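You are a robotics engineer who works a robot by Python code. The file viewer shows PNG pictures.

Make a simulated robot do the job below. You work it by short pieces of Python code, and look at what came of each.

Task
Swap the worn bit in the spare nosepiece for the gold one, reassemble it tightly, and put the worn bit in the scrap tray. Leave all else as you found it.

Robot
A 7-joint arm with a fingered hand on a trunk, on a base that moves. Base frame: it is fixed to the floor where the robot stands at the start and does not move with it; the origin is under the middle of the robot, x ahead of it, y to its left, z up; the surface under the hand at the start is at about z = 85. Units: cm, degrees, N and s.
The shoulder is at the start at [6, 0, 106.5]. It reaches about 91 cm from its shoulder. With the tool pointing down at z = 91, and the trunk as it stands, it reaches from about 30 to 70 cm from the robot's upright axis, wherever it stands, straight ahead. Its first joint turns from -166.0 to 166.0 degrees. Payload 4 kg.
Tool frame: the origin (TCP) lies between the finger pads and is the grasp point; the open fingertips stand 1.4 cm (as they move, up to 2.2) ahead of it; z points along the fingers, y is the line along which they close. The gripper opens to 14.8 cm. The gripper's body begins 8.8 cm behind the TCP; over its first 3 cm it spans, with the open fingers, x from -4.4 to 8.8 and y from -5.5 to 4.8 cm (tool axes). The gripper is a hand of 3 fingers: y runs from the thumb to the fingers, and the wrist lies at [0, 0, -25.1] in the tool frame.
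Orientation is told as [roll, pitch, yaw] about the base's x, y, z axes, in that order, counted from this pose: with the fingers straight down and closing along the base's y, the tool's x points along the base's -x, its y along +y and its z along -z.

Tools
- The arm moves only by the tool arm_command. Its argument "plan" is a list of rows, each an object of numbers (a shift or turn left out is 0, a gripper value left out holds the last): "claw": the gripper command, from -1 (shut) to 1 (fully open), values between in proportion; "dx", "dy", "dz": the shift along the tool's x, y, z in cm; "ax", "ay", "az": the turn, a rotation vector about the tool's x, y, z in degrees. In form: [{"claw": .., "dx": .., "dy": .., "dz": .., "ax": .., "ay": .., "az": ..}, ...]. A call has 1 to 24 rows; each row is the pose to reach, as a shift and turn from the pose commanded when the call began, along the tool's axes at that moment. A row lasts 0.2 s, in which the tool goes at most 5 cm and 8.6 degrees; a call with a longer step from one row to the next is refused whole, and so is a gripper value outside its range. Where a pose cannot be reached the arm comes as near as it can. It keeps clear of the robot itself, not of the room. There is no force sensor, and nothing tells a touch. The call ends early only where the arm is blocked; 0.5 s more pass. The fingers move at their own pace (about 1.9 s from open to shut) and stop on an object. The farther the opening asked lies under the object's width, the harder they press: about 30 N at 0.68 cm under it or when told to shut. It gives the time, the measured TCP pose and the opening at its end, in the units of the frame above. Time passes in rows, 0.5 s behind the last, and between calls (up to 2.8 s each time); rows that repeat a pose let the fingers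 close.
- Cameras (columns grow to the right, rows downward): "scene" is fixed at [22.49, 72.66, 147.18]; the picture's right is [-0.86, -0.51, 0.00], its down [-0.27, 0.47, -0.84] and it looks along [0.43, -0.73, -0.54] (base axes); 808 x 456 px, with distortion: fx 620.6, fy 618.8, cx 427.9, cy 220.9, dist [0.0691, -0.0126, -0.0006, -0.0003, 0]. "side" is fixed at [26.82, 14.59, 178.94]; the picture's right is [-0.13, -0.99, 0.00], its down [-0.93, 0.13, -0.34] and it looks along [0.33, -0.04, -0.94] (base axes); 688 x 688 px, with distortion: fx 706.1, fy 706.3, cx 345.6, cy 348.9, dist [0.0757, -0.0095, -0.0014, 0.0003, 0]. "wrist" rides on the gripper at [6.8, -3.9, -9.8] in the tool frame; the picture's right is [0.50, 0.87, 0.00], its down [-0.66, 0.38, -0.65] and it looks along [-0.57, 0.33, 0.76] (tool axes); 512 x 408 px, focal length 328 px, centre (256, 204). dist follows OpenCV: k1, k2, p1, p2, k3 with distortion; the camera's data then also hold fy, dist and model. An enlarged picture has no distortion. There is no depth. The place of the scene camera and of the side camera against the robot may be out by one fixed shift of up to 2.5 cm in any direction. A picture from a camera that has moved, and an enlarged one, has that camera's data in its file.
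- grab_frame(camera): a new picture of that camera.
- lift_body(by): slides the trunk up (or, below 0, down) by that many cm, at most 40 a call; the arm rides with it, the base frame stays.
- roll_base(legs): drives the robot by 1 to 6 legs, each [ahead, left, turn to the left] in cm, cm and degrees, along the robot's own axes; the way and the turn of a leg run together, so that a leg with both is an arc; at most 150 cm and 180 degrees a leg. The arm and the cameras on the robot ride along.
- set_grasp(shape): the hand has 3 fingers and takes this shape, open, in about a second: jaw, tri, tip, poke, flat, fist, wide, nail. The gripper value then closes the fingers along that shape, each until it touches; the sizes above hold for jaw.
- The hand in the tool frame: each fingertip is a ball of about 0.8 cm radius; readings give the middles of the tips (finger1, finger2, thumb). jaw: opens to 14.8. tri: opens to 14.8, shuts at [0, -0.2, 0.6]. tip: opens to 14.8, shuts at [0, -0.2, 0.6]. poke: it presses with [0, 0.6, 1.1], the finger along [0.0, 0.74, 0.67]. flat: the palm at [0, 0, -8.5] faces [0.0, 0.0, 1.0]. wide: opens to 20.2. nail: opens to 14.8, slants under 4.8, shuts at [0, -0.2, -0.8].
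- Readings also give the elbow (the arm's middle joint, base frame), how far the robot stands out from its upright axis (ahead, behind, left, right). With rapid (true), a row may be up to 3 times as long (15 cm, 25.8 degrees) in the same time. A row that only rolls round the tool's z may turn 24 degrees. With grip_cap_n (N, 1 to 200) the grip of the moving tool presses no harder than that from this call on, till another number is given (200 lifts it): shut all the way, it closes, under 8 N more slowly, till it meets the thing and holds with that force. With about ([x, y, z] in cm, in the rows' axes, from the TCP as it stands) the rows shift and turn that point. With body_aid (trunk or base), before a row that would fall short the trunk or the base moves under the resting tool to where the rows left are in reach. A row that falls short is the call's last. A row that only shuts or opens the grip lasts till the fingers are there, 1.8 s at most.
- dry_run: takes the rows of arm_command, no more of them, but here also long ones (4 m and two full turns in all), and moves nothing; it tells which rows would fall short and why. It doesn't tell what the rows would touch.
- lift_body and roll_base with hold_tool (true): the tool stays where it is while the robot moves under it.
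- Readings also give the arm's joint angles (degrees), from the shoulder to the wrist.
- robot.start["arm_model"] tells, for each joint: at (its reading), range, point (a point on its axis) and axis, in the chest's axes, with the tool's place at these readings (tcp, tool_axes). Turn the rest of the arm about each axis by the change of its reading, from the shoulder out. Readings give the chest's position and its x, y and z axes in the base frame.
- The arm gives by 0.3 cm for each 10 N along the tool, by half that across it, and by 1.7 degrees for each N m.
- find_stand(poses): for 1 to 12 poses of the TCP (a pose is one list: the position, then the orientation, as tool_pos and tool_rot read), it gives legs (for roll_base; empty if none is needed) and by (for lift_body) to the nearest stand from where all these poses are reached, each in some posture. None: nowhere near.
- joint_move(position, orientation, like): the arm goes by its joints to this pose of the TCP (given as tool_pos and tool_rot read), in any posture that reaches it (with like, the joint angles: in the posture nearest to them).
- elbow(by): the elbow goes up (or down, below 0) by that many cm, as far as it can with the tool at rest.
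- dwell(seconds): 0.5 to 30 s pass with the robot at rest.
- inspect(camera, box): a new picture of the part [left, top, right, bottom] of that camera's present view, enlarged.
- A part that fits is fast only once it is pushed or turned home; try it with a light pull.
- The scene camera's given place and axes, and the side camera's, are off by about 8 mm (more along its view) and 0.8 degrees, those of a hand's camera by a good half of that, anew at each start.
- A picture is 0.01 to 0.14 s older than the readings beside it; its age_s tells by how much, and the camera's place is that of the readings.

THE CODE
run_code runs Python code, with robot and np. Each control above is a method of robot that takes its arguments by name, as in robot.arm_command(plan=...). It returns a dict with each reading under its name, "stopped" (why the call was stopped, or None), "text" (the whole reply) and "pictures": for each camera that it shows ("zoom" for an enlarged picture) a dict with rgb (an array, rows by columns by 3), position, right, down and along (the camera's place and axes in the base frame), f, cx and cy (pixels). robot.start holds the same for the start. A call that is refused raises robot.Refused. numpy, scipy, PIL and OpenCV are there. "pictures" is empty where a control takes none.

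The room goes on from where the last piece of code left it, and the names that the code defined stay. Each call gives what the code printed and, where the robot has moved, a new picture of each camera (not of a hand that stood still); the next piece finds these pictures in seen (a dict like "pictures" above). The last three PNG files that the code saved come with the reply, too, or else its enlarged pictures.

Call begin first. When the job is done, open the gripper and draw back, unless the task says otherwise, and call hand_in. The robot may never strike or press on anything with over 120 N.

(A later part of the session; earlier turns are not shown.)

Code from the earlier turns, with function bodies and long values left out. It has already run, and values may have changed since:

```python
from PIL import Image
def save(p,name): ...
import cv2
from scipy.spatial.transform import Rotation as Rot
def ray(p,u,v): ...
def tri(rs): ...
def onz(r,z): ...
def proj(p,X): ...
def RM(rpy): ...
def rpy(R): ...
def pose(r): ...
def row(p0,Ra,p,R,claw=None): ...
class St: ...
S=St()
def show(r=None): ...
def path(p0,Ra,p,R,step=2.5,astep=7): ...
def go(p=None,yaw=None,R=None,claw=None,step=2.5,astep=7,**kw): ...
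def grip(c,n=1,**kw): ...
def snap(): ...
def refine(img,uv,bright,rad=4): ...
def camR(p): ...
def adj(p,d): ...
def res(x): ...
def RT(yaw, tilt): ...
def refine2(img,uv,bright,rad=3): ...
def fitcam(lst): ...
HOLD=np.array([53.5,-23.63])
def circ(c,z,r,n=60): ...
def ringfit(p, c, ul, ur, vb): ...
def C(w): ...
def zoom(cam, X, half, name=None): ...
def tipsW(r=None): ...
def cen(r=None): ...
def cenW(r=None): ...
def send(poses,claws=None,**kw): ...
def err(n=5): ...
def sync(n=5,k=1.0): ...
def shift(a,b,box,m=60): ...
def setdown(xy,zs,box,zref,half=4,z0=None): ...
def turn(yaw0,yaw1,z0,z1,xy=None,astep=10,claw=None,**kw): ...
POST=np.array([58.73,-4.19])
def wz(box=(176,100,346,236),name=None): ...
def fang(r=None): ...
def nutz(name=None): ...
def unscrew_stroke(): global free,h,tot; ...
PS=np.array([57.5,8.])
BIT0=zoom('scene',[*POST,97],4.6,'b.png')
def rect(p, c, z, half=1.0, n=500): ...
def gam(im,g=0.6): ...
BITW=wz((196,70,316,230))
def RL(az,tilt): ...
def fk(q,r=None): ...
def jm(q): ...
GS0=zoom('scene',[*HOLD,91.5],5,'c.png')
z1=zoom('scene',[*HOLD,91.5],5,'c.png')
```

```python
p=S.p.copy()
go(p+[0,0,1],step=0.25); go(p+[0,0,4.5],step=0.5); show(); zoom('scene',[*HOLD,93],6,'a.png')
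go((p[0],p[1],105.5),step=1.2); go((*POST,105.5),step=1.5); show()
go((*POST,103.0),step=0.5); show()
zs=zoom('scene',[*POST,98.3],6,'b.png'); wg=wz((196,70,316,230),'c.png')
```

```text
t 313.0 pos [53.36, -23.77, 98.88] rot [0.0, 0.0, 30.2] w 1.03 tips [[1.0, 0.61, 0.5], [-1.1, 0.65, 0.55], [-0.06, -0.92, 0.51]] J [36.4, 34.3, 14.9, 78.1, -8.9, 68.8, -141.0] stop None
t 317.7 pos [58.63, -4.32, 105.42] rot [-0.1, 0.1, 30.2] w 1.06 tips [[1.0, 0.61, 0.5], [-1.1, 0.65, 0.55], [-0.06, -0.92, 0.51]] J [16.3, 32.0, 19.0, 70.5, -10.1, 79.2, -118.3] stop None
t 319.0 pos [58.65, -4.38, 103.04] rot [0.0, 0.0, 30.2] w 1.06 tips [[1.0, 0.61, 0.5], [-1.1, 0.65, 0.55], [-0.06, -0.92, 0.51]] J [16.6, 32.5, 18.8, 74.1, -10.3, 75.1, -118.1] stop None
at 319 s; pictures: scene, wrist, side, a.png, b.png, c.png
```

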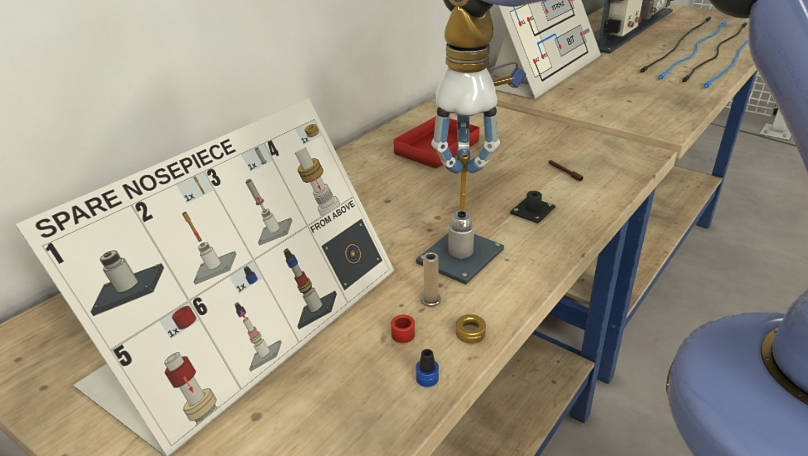

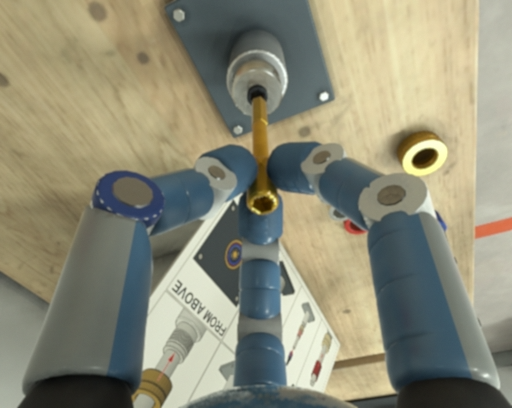

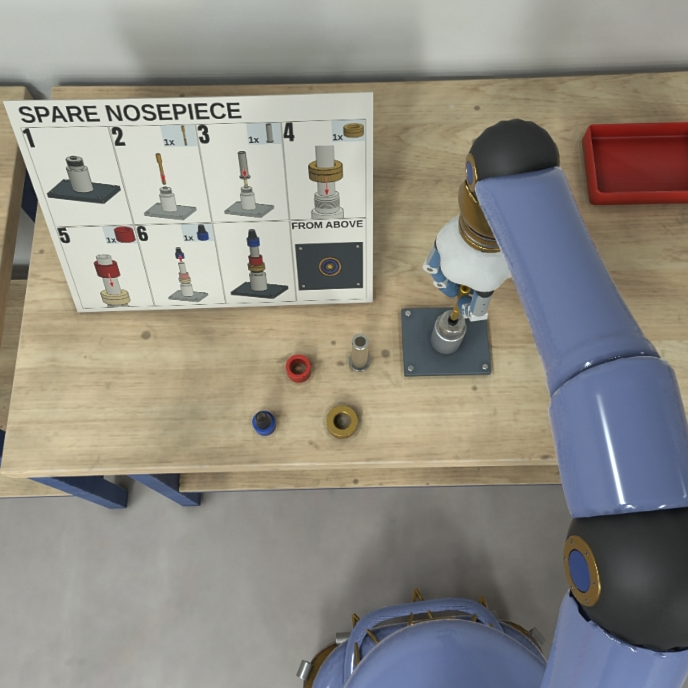

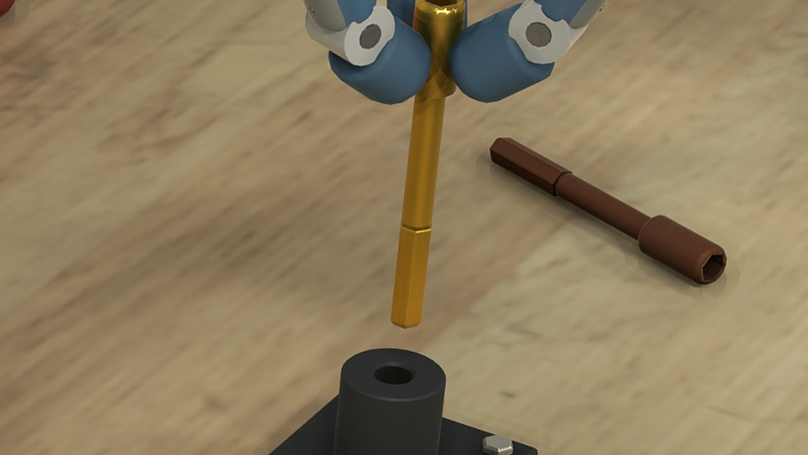

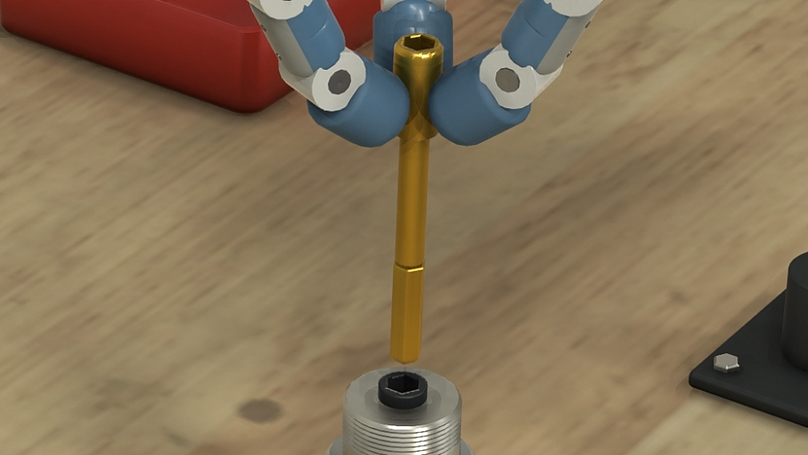

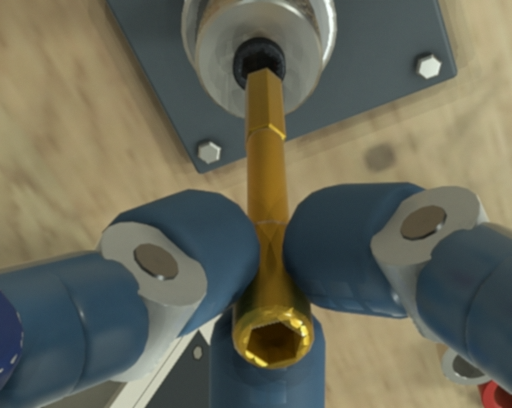

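```python
print('bit bottom',ringfit(zs,POST,391,420,364),'top',ringfit(zs,POST,395,443,57))
WT=zoom('wrist',[*S.p[:2],103.6],1.3); WB=zoom('wrist',[*POST,94],1.8)
Image.fromarray(np.hstack([gam(rect(WT,S.p[:2],103.6),0.8),gam(rect(WB,POST,93.35),0.6),gam(rect(WB,POST,96.9,half=2),0.8)])).save('a.png')
save(WB,'b.png'); SB=zoom('scene',[*POST,94.6],2.2,'c.png')
```

```text
bit bottom (np.float64(94.31), np.float64(0.78), np.float64(-3.8)) top (np.float64(103.62), np.float64(1.23), np.float64(-8.3))
at 319 s; pictures: a.png, b.png, c.png
```

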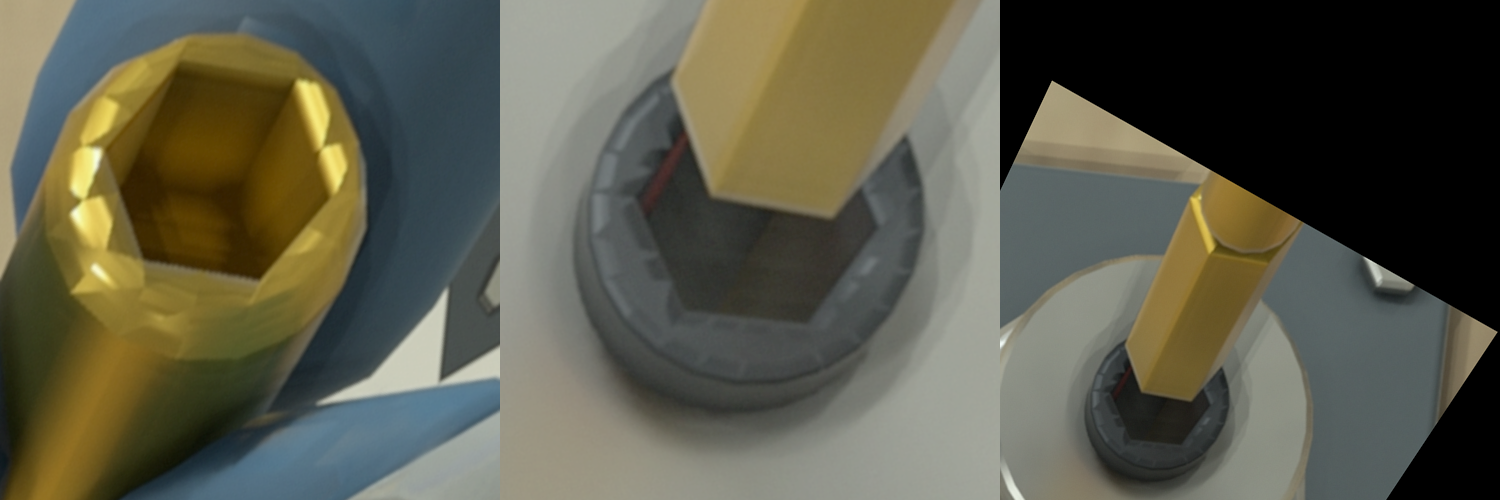

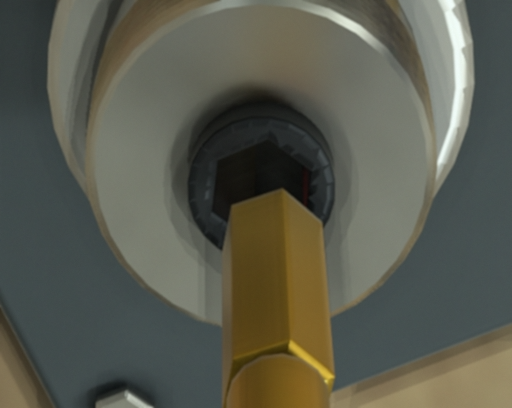

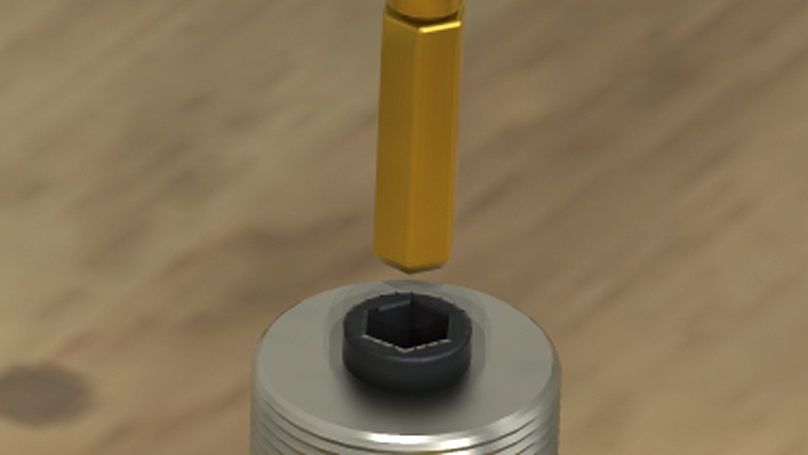

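```python
def goldmask(im):
    f=im.astype(float); return (f[...,0]-f[...,2])/(f[...,0]+8)
def span(prof,th,c):
    # sub-pixel ends of the run above th that holds column c
    if prof[c]<th: return None
    l=c
    while l>0 and prof[l-1]>=th:l-=1
    r=c
    while r<len(prof)-1 and prof[r+1]>=th:r+=1
    if l==0 or r==len(prof)-1: return None
    return l-(prof[l]-th)/(prof[l]-prof[l-1]), r+(prof[r]-th)/(prof[r]-prof[r+1])
SBOX=[58.73,-4.19,94.6]
def lat(p,u,v,ref):
    # offset along the picture's right, of pixel (u,v) from the upright line through ref
    o,d=ray(p,u,v); n=np.cross(d,[0,0,1.]); n/=np.linalg.norm(n); 
    if n@p['right']<0:n=-n
    return (o-np.array([*ref,0]))@n, n[:2]
def bitoff(tag=''):
    s=zoom('scene',SBOX,2.2); g=cv2.GaussianBlur(goldmask(s['rgb']),(0,0),1.0)
    col=g[:,395:430].mean(1); rows=np.where(col>0.68)[0]; vb=rows.max()
    v=vb-35; sp=span(g[v-6:v+6].mean(0),0.63,int(np.argmax(cv2.GaussianBlur(g[v:v+1],(0,0),15)[0,300:520])+300))
    a,n1=lat(s,np.mean(sp),v,POST); a0,_=lat(s,407.5,340,POST); a-=a0
    w=zoom('wrist',[*POST,94],1.8); g=cv2.GaussianBlur(goldmask(w['rgb']),(0,0),1.0)
    uc=int(proj(w,[*POST,94])[0]); dark=-cv2.GaussianBlur(w['rgb'].astype(float).mean(2),(0,0),1.0)
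    vt=[j for j in range(90,380) if (g[j,uc-30:uc+30]>0.5).sum()>12][0]
    v=vt+60; sp2=span(g[v-4:v+4].mean(0),0.4,uc)
    b,n2=lat(w,np.mean(sp2),v,POST)
    # spigot: outermost dark edges
    best=None
    for j in range(130,230,3):
        pr=dark[j-2:j+3].mean(0); gr=np.gradient(pr); L=uc-110+np.argmax(gr[uc-110:uc-45]); Rr=uc+45+np.argmin(gr[uc+45:uc+110])
        if gr[L]>3 and gr[Rr]<-3 and 135<Rr-L<160 and (best is None or Rr-L>best[0]): best=(Rr-L,(L+Rr)/2,j)
    b0,_=lat(w,best[1],best[2],POST); b-=b0
    dlt=np.linalg.solve(np.array([n1,n2]),[a,b])
    print(tag,'scene %.3f wrist %.3f'%(a,b),'offset',dlt.round(3),'vb',vb,'w',np.diff(sp),np.diff(sp2),best)
    Image.fromarray(np.hstack([s['rgb'][:408,150:660],gam(w['rgb'],0.75)])).save('a.png')
    return dlt,s,w
bitoff()
RB=Rot.from_rotvec([0,0.9,0],degrees=True).as_matrix()@RM([0,0,33.5])
go(S.p+[0.137+0.05,-0.05,0],R=RB); go(S.p+[0,0,-0.4],step=0.2); show()
dl,s,w=bitoff()
```

```text
scene 0.020 wrist 0.131 offset [-0.08  0.12] vb 266 w [76.13] [92.86] (np.int64(148), np.float64(261.0), 181)
t 320.7 pos [58.85, -4.38, 102.6] rot [0.7, 0.9, 33.7] w 1.06 tips [[1.0, 0.61, 0.5], [-1.1, 0.65, 0.55], [-0.06, -0.92, 0.51]] J [16.6, 33.9, 19.4, 72.6, -11.0, 76.3, -121.2] stop None
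 scene -0.009 wrist 0.061 offset [-0.03  0.08] vb 298 w [76.01] [91.53] (np.int64(148), np.float64(257.0), 184)
at 321 s; pictures: scene, wrist, side, a.png
```

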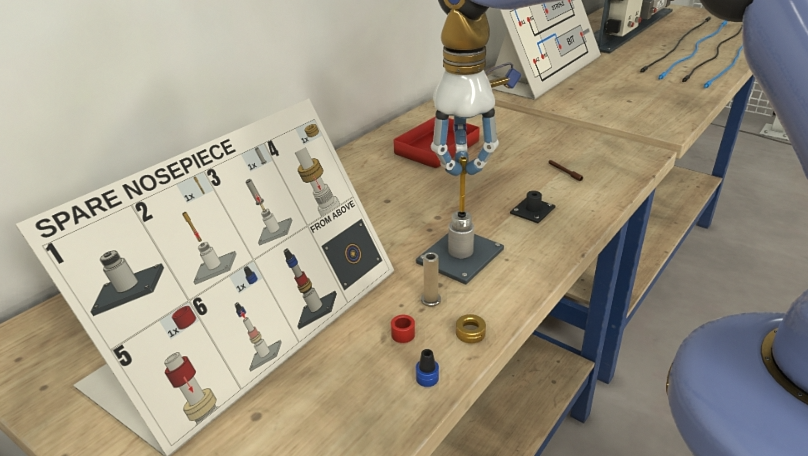

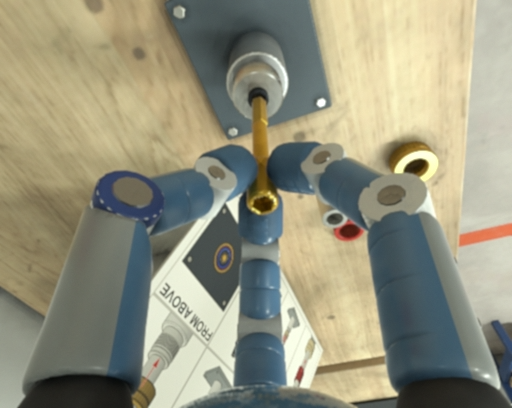

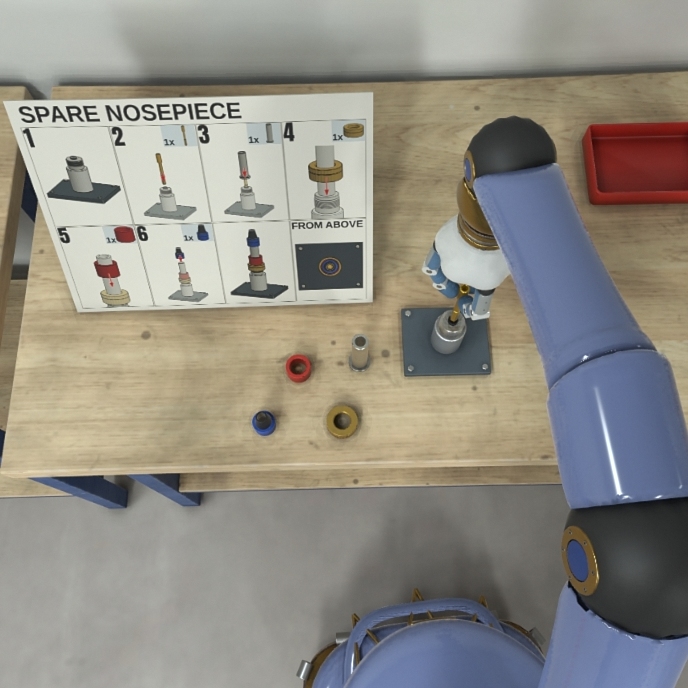

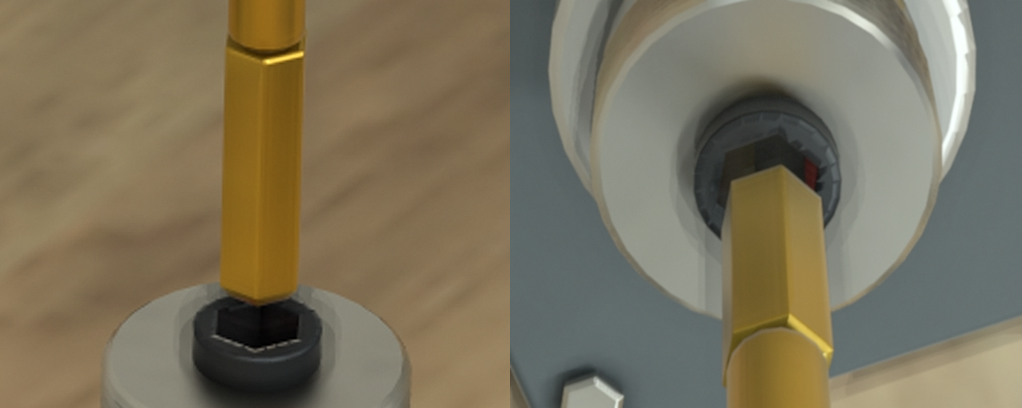

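```python
go(S.p+[0.02,-0.05,-0.2]); dl,s,w=bitoff('1')
go(S.p+[-0.7*dl[0],-0.7*dl[1],-0.15]); dl,s,w=bitoff('2'); show(); print(S.p)
```

```text
1 scene -0.039 wrist 0.042 offset [-0.01  0.1 ] vb 311 w [75.63] [93.05] (np.int64(152), np.float64(251.0), 133)
2 scene -0.055 wrist -0.055 offset [0.06 0.  ] vb 319 w [75.11] [93.] (np.int64(147), np.float64(261.5), 181)
t 321.5 pos [58.97, -4.34, 102.24] rot [0.7, 0.8, 33.7] w 1.06 tips [[1.0, 0.61, 0.5], [-1.1, 0.65, 0.55], [-0.06, -0.92, 0.51]] J [16.7, 34.2, 19.3, 72.8, -11.1, 75.9, -121.3] stop None
[ 58.94  -4.36 102.25]
at 322 s; pictures: scene, wrist, side, a.png
```

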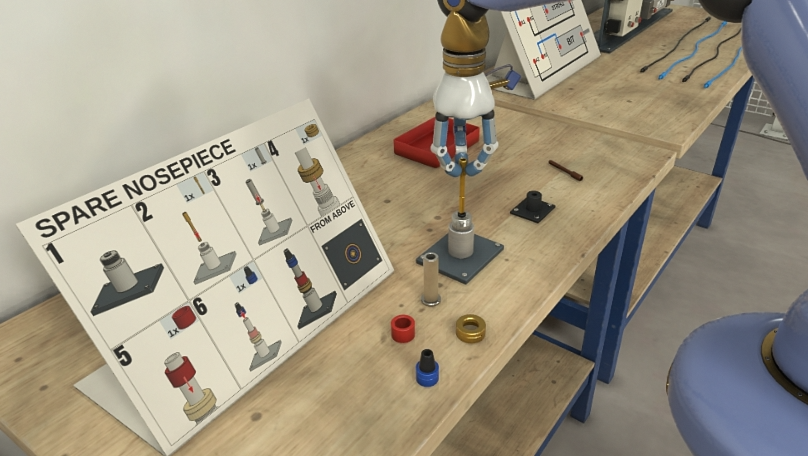

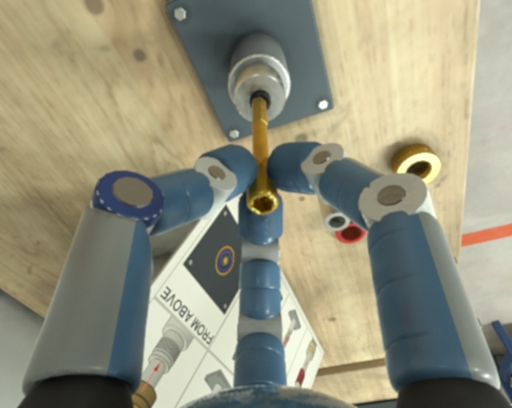

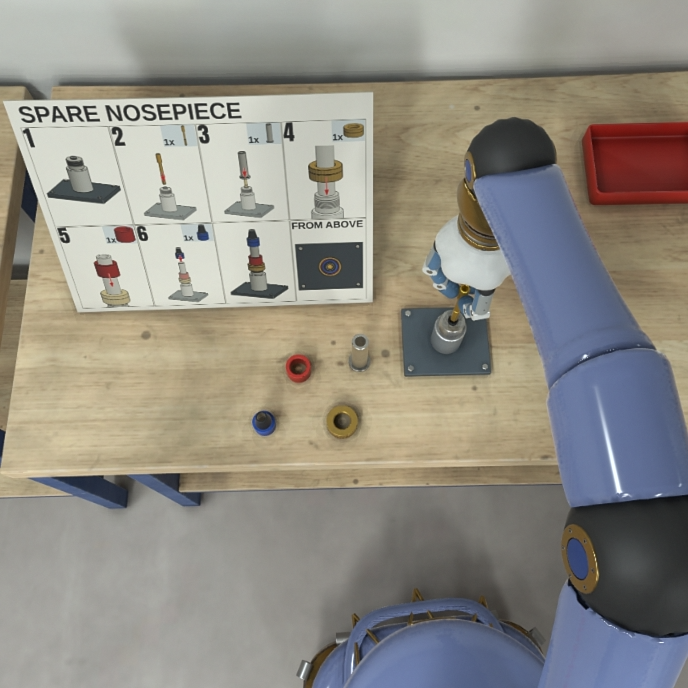

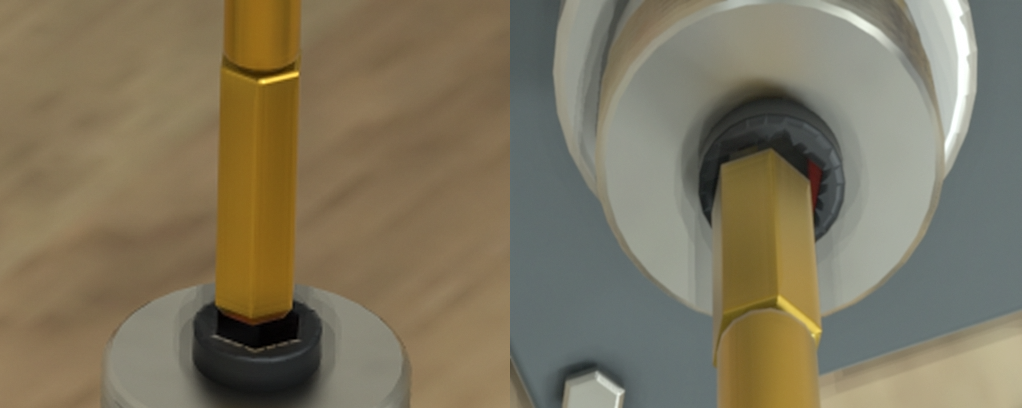

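```python
go(S.p+[-0.045,0.015,-0.1]); dl,s,w=bitoff('1'); show(); print(S.p)
```

```text
1 scene 0.034 wrist 0.072 offset [-0.06  0.04] vb 335 w [74.4] [91.01] (np.int64(153), np.float64(251.5), 139)
t 322.0 pos [58.93, -4.5, 102.25] rot [0.7, 0.8, 33.7] w 1.06 tips [[1.0, 0.61, 0.5], [-1.1, 0.65, 0.55], [-0.06, -0.92, 0.51]] J [16.8, 34.1, 19.3, 73.2, -11.0, 75.5, -121.3] stop None
[ 58.9   -4.34 102.15]
at 322 s; pictures: scene, wrist, side, a.png
```

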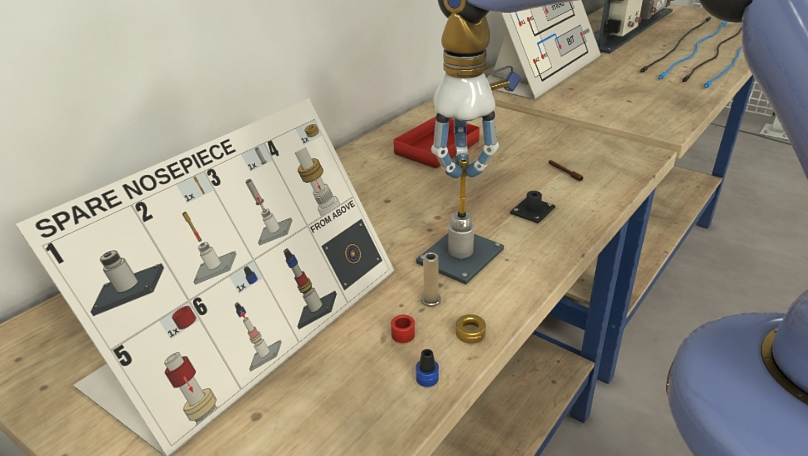

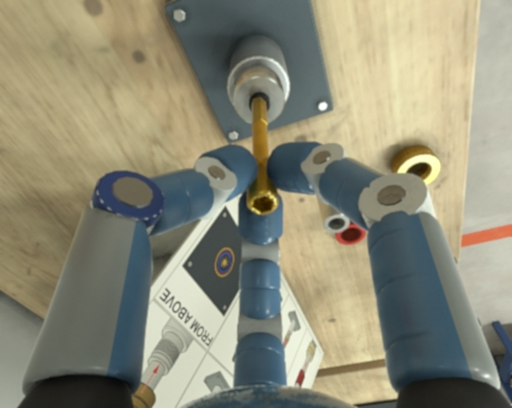

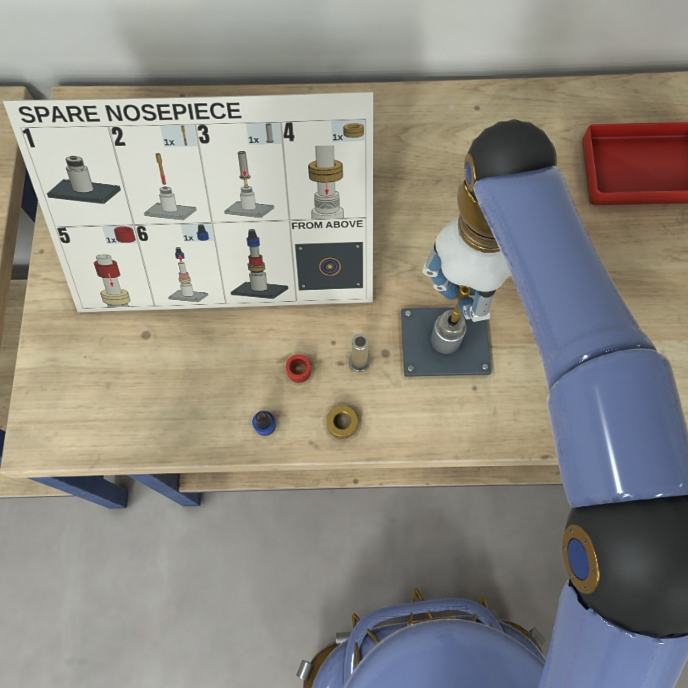

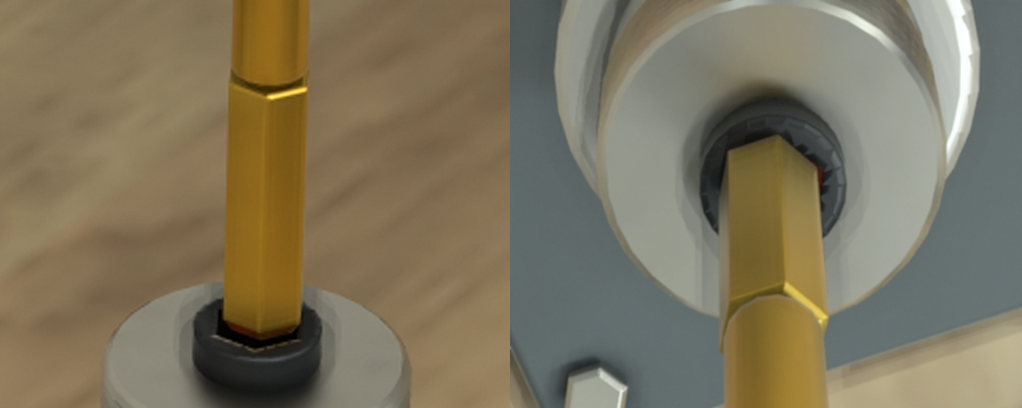

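```python
def bitz(name=None):
    z=zoom('scene',[58.74,-4.19,97],4.6,name); return z
B1=bitz('b.png'); kz=(proj(B1,[*POST,99])-proj(B1,[*POST,100]))[1]
u,v=proj(B1,[*POST,96.4]).astype(int); hb=(u-22,v-22,u+22,v+26); zs0=S.p[2]; print(kz,hb)
for dz in (0.15,0.15,0.2):
    go(S.p+[0,0.005,-dz]); z1=bitz('c.png'); s=shift(B1,z1,hb); print(S.p,S.r['tool_pos'],s,'cmd down %.2f seen %.2f'%(zs0-S.p[2],s[1]/kz))
    if zs0-S.p[2]-s[1]/kz>0.2: break
s_=zoom('scene',SBOX,2.2); w_=zoom('wrist',[*POST,94],1.8); Image.fromarray(np.hstack([s_['rgb'][:408,150:660],gam(w_['rgb'],0.75)])).save('a.png')
```

```text
43.82326482348867 (np.int64(380), np.int64(231), np.int64(424), np.int64(279))
[ 58.9   -4.34 102.  ] [58.89, -4.42, 102.08] [-2.93  5.81  0.98] cmd down 0.15 seen 0.13
[ 58.9   -4.33 101.85] [58.92, -4.38, 101.89] [-2.68 13.3   0.96] cmd down 0.30 seen 0.30
[ 58.9   -4.33 101.65] [58.72, -4.44, 101.71] [-3.24 19.34  0.94] cmd down 0.50 seen 0.44
at 324 s; pictures: scene, wrist, side, b.png, c.png, a.png
```

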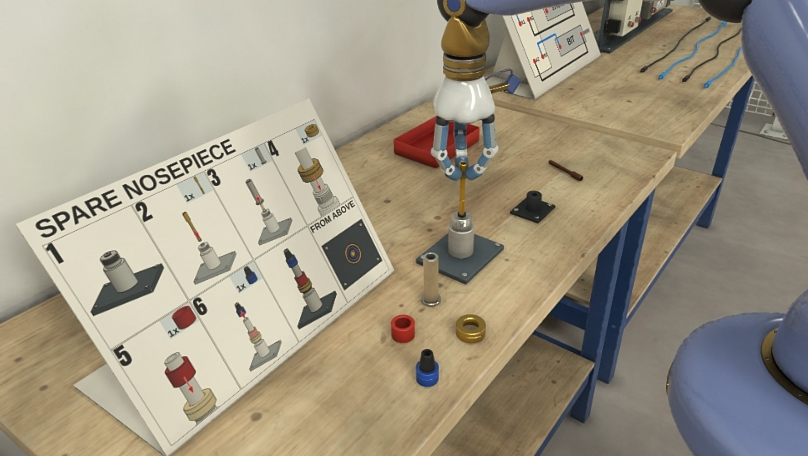

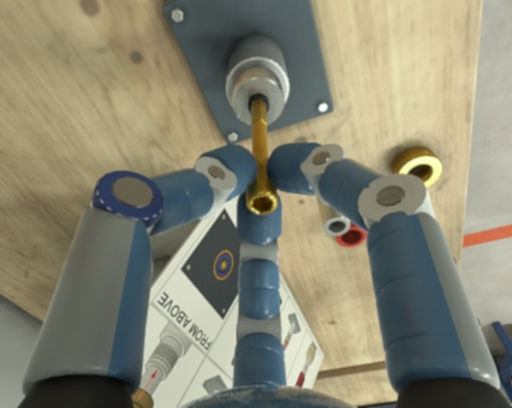

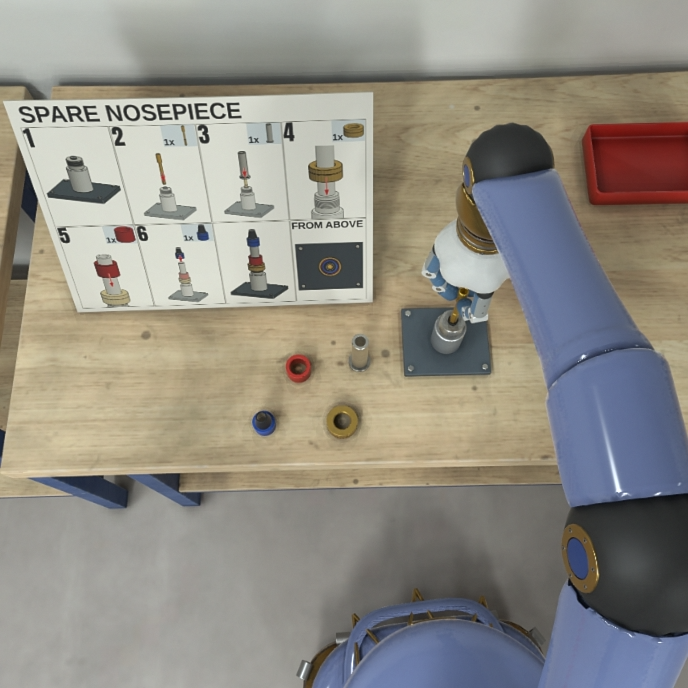

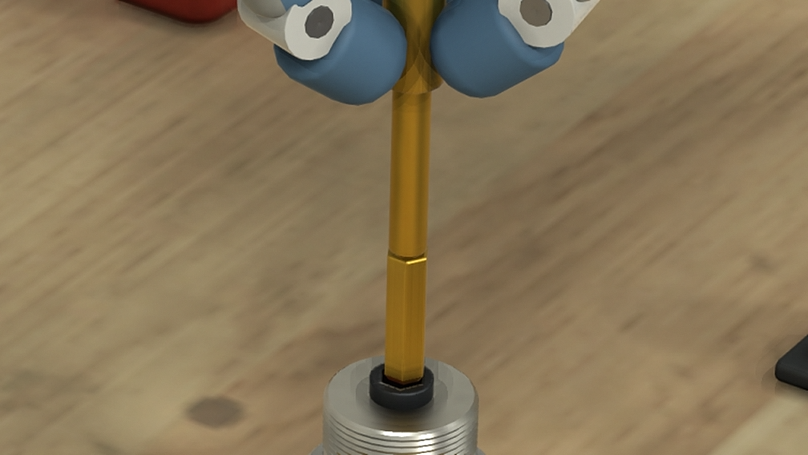

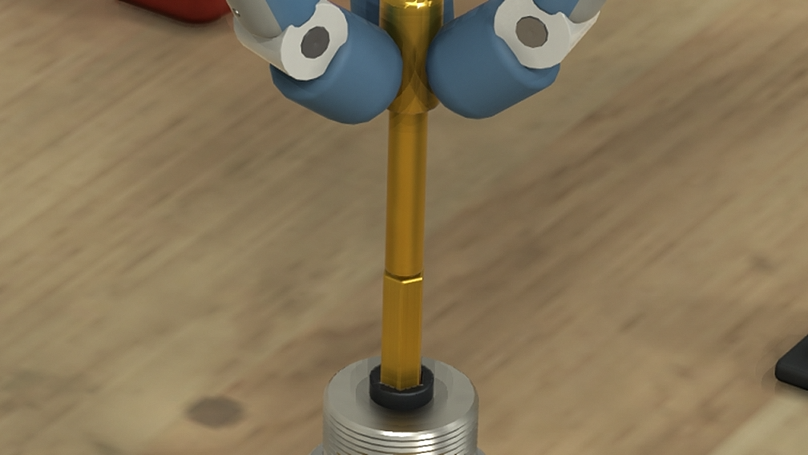

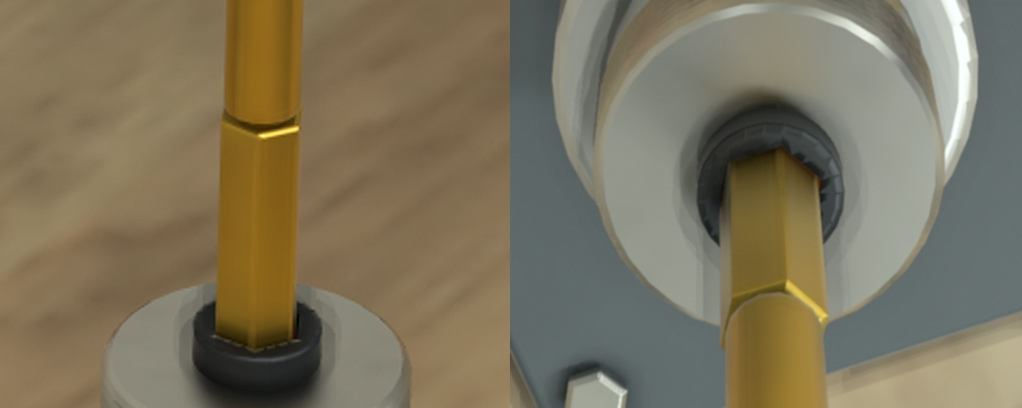

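```python
hb=(382,243,430,275)
for z in (101.2,100.7,100.2,99.9,99.7,99.5):
    go((*S.p[:2],z),step=0.2); z1=bitz('c.png'); s=shift(B1,z1,hb,m=125); print(S.p,S.r['tool_pos'],s,'cmd down %.2f seen %.2f'%(zs0-S.p[2],s[1]/kz))
    if zs0-S.p[2]-s[1]/kz>0.25: break
save(BIT0,'b.png')
```

```text
[ 58.9   -4.33 101.2 ] [58.78, -4.39, 101.21] [-4.43 42.57  0.93] cmd down 0.95 seen 0.97
[ 58.9   -4.33 100.7 ] [58.8, -4.36, 100.88] [-4.93 59.3   0.94] cmd down 1.45 seen 1.35
[ 58.9   -4.33 100.2 ] [58.89, -4.43, 100.39] [-4.53 80.16  0.94] cmd down 1.95 seen 1.83
[58.9  -4.33 99.9 ] [58.75, -4.4, 99.86] [-3.79 92.92  0.88] cmd down 2.25 seen 2.12
[58.9  -4.33 99.7 ] [58.84, -4.37, 99.73] [-5.64 99.4   0.73] cmd down 2.45 seen 2.27
[58.9  -4.33 99.5 ] [58.72, -4.35, 99.57] [ -5.78 100.88   0.74] cmd down 2.65 seen 2.30
at 329 s; pictures: scene, wrist, side, c.png, b.png
```

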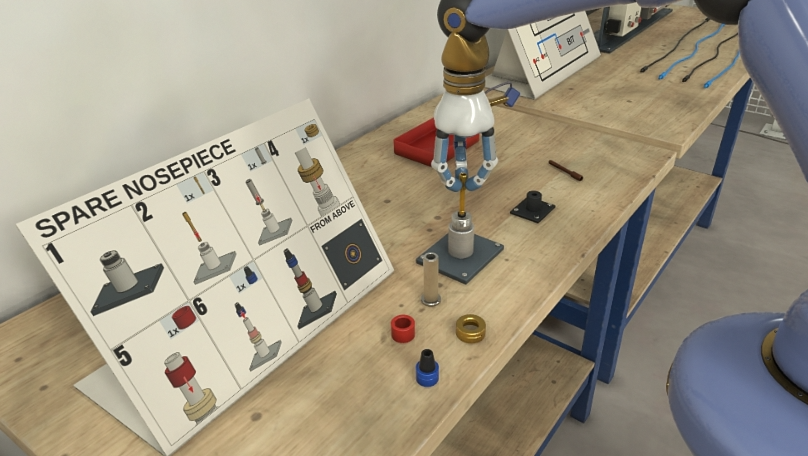

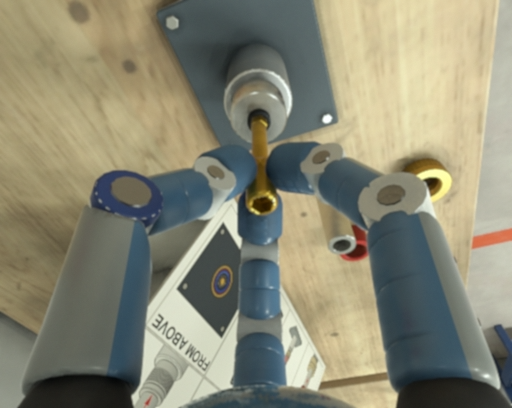

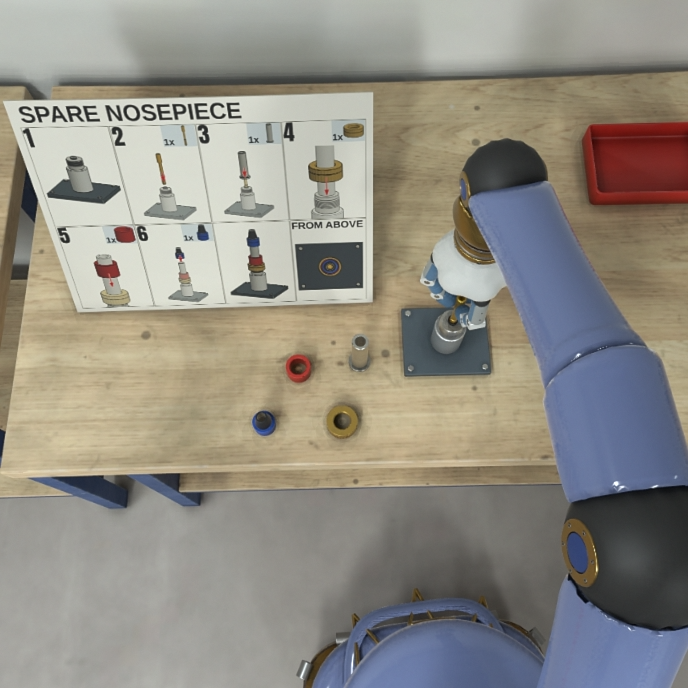

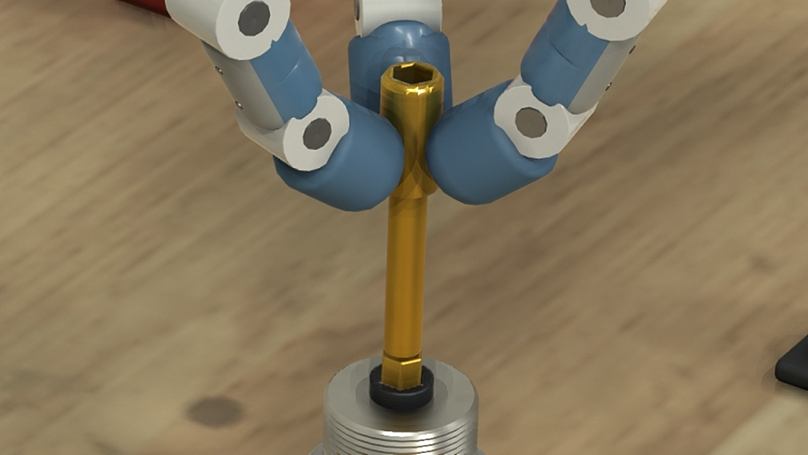

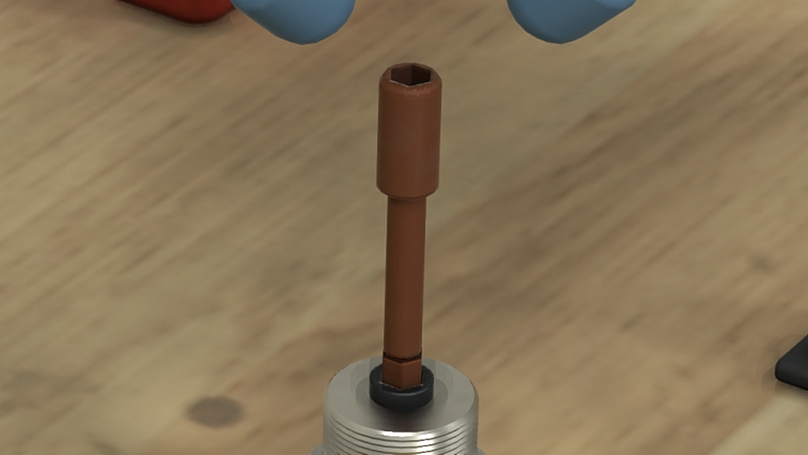

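```python
go((*S.p[:2],99.65)); grip(C(2.0),2); grip(C(3.6),2); go((*S.p[:2],104),step=1)
BIT1=bitz('a.png'); print('top',ringfit(BIT1,POST,379,442,93))
go((*PS,104),yaw=30,claw=C(4.4)); go((*PS,95),step=2); go((*PS,89.3),step=1); show()
grip(C(3.0),2)
w=wz((156,60,356,330),'b.png'); z1=zoom('scene',[*PS,88.5],5.5,'c.png')
```

```text
top (np.float64(100.46), np.float64(1.25), np.float64(-2.5))
t 337.2 pos [57.38, 7.97, 89.24] rot [-0.1, 0.0, 30.2] w 4.35 tips [[2.54, 1.46, 0.53], [-2.65, 1.44, 0.58], [0.0, -3.06, 0.61]] J [4.1, 39.7, 18.9, 88.0, -14.7, 54.7, -100.8] stop None
at 339 s; pictures: scene, wrist, side, a.png, b.png, c.png
```

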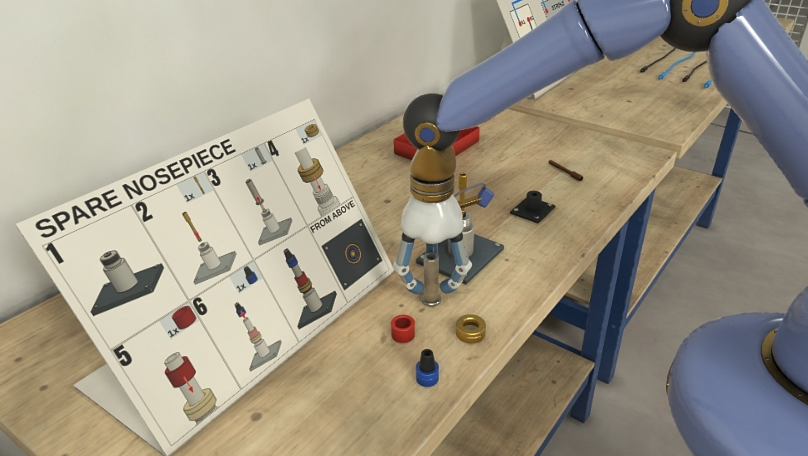

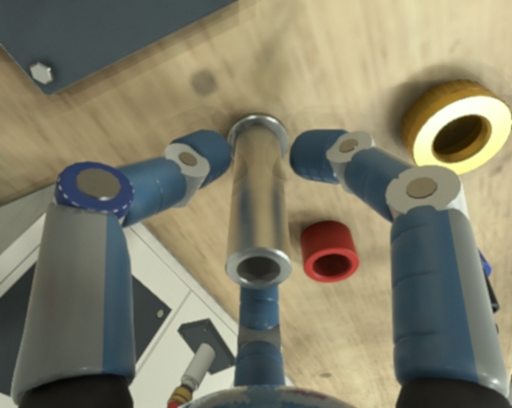

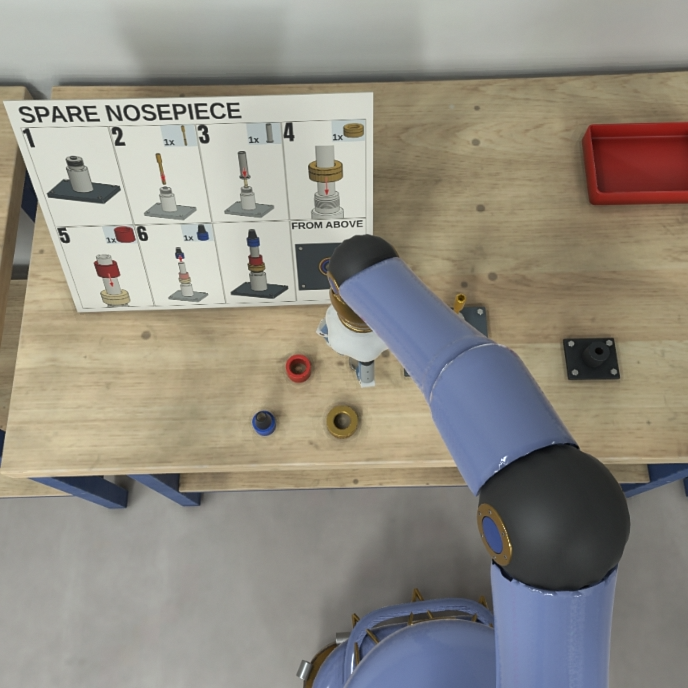

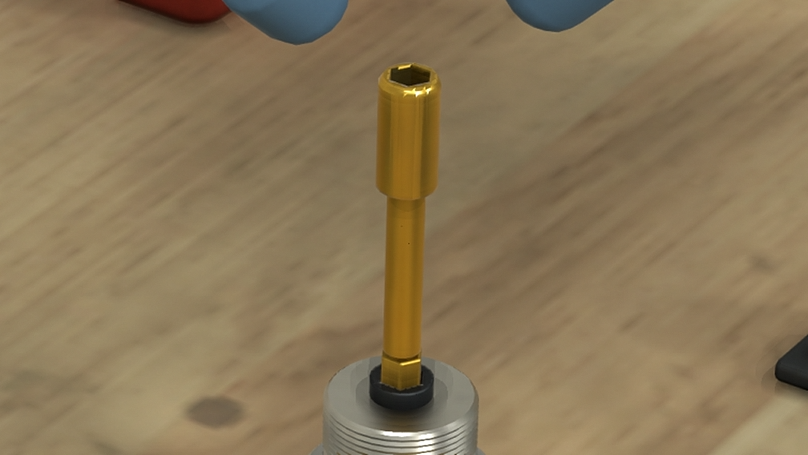

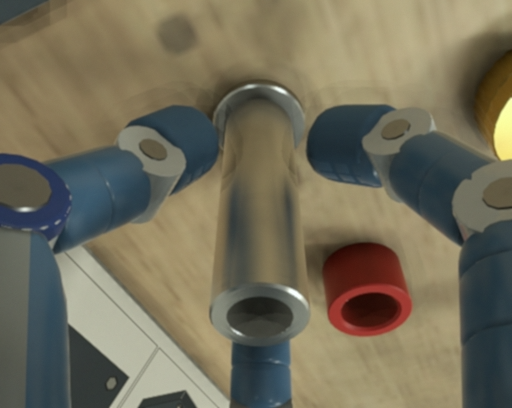

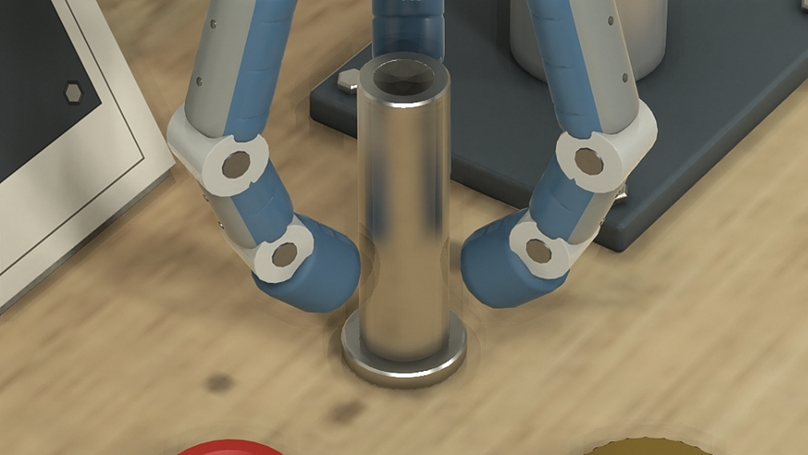

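```python
r=grip(-1,3,grip_cap_n=5); r=grip(-1,2,grip_cap_n=15); show(); print(cen(),cenW())
go((*PS,90.5),step=0.4); go((*PS,107.5),step=1.5); go((*POST,107.5),step=1.5); go((*POST,105.7),step=0.5); show()
zs=zoom('scene',[58.74,-4.19,103.5],7,'a.png'); w=wz((156,60,356,330),'b.png')
zb=zoom('scene',[58.74,-4.19,100.5],2.2); wb=zoom('wrist',[*POST,100.5],2.2)
Image.fromarray(np.hstack([zb['rgb'][:408,150:660],gam(wb['rgb'],0.85)])).save('c.png')
```

```text
t 340.8 pos [57.39, 7.99, 89.24] rot [-0.2, 0.0, 30.2] w 1.49 tips [[1.29, 0.71, 0.53], [-1.39, 0.92, 0.6], [-0.04, -1.46, 0.58]] J [4.1, 39.7, 18.9, 88.1, -14.7, 54.6, -100.8] stop None
(array([-0.11,  0.07,  0.57]), np.float64(1.5357913145868802)) (array([57.45,  8.11, 88.67]), np.float64(1.4715826291737604))
t 348.3 pos [58.67, -4.31, 105.72] rot [-0.2, 0.0, 30.2] w 1.43 tips [[1.16, 0.73, 0.49], [-1.43, 0.92, 0.71], [0.03, -1.41, 0.62]] J [16.7, 31.8, 19.7, 70.5, -10.4, 79.3, -118.0] stop None
at 348 s; pictures: scene, wrist, side, a.png, b.png, c.png
```

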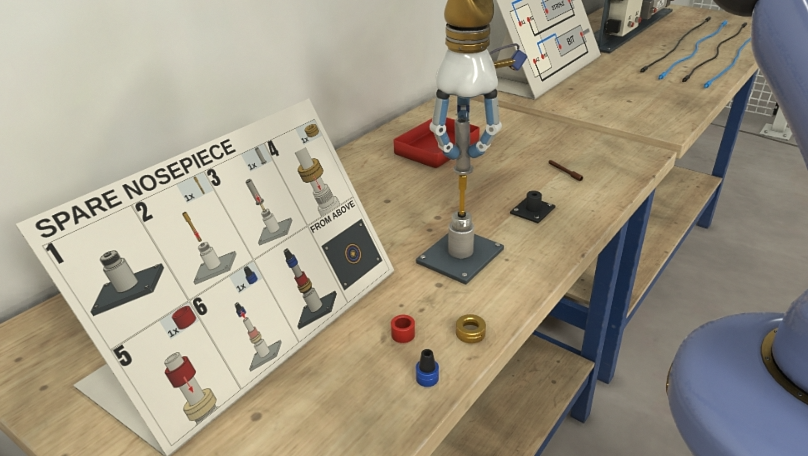

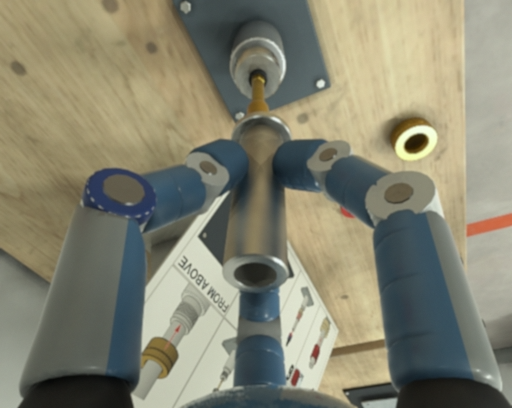

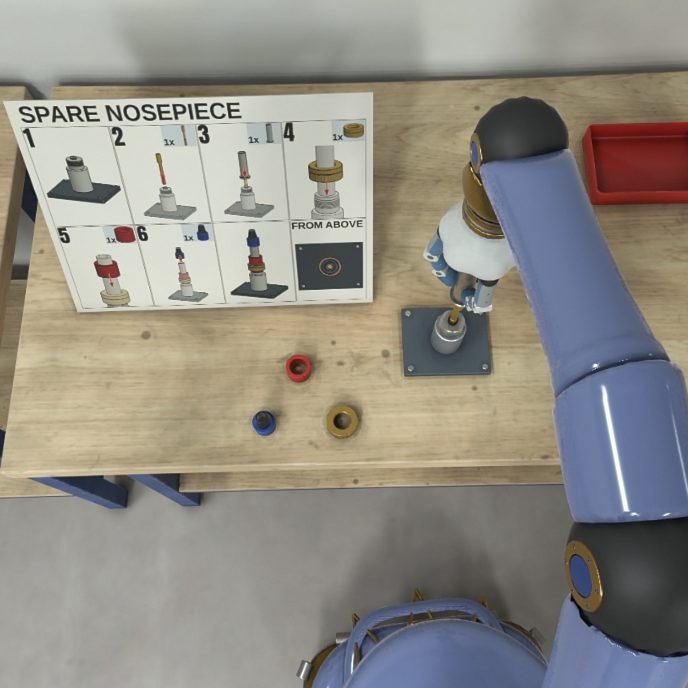

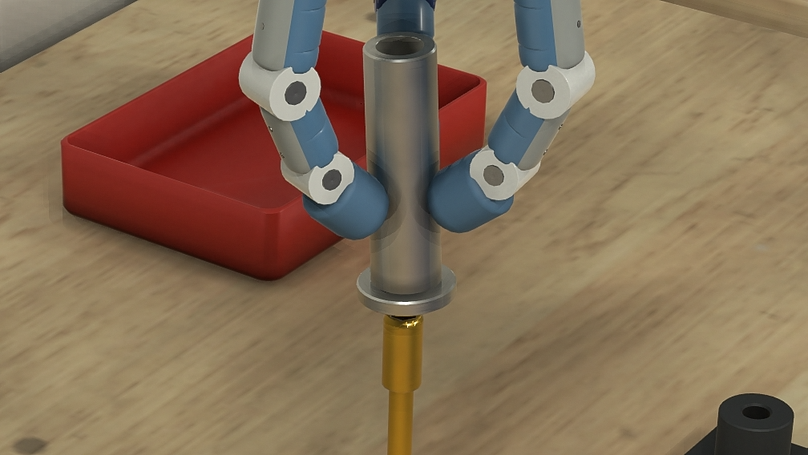

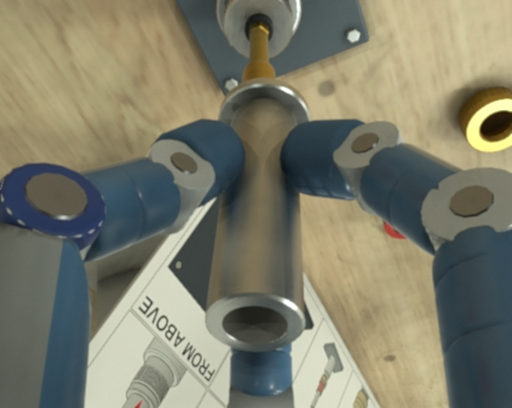

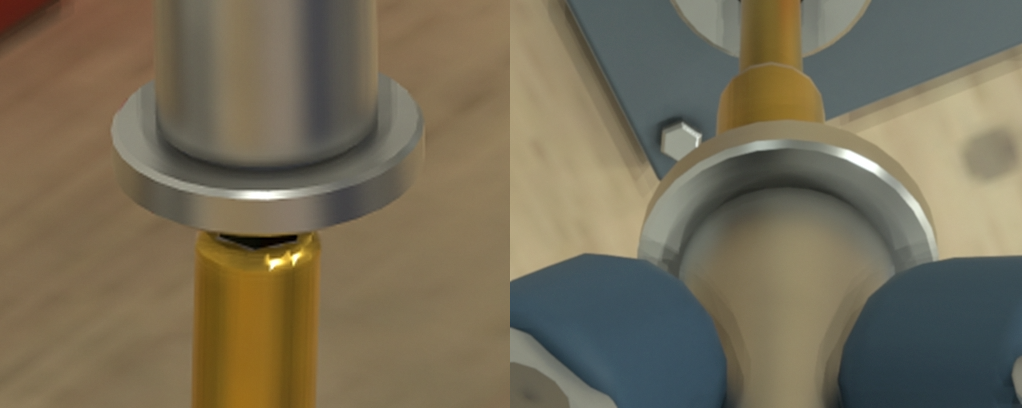

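```python
def off2(ps,us,rs,pw,uw,rw):
    a,n1=lat(ps,*us,POST); b,n2=lat(pw,*uw,POST); a0,_=lat(ps,*rs,POST); b0,_=lat(pw,*rw,POST)
    return np.linalg.solve(np.array([n1,n2]),[a-a0,b-b0])
top=off2(zs,(400,46),(402.5,350),w,(256,321),(260,70))
bot=off2(zb,(268.5+150,135),(257+150,320),wb,(788.5-510,255),(771.5-510,110))
print(top,bot,np.degrees((top-bot)/8.0))
def realign(top,bot,L,below,k=1.0,dz=0):
    # stand the held part upright and put its lower end on the axis
    t=(top-bot)/L*k; dR=Rot.from_rotvec([t[1],-t[0],0]).as_matrix()
    end=S.p+np.array([0,0,-below]); pn=end-np.array([*bot,0])+dR@(S.p-end)+[0,0,dz]
    go(pn,R=dR@S.R,astep=1.5)
realign(top,bot,8.0,4.3); show()
zs=zoom('scene',[58.74,-4.19,105],5.2,'a.png'); w=wz((156,60,356,330),'b.png')
zb=zoom('scene',[58.74,-4.19,100.5],2.2); wb=zoom('wrist',[*POST,100.5],2.2)
Image.fromarray(np.hstack([zb['rgb'][:408,150:660],gam(wb['rgb'],0.85)])).save('c.png')
```

```text
[0.26 0.23] [-0.13  0.12] [2.8  0.74]
t 349.2 pos [58.75, -4.39, 105.83] rot [-0.6, -2.7, 30.0] w 1.37 tips [[1.31, 0.77, 0.45], [-1.48, 0.89, 0.65], [0.03, -1.41, 0.62]] J [18.3, 29.8, 20.1, 73.7, -9.3, 75.6, -118.8] stop None
at 349 s; pictures: scene, wrist, side, a.png, b.png, c.png
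```

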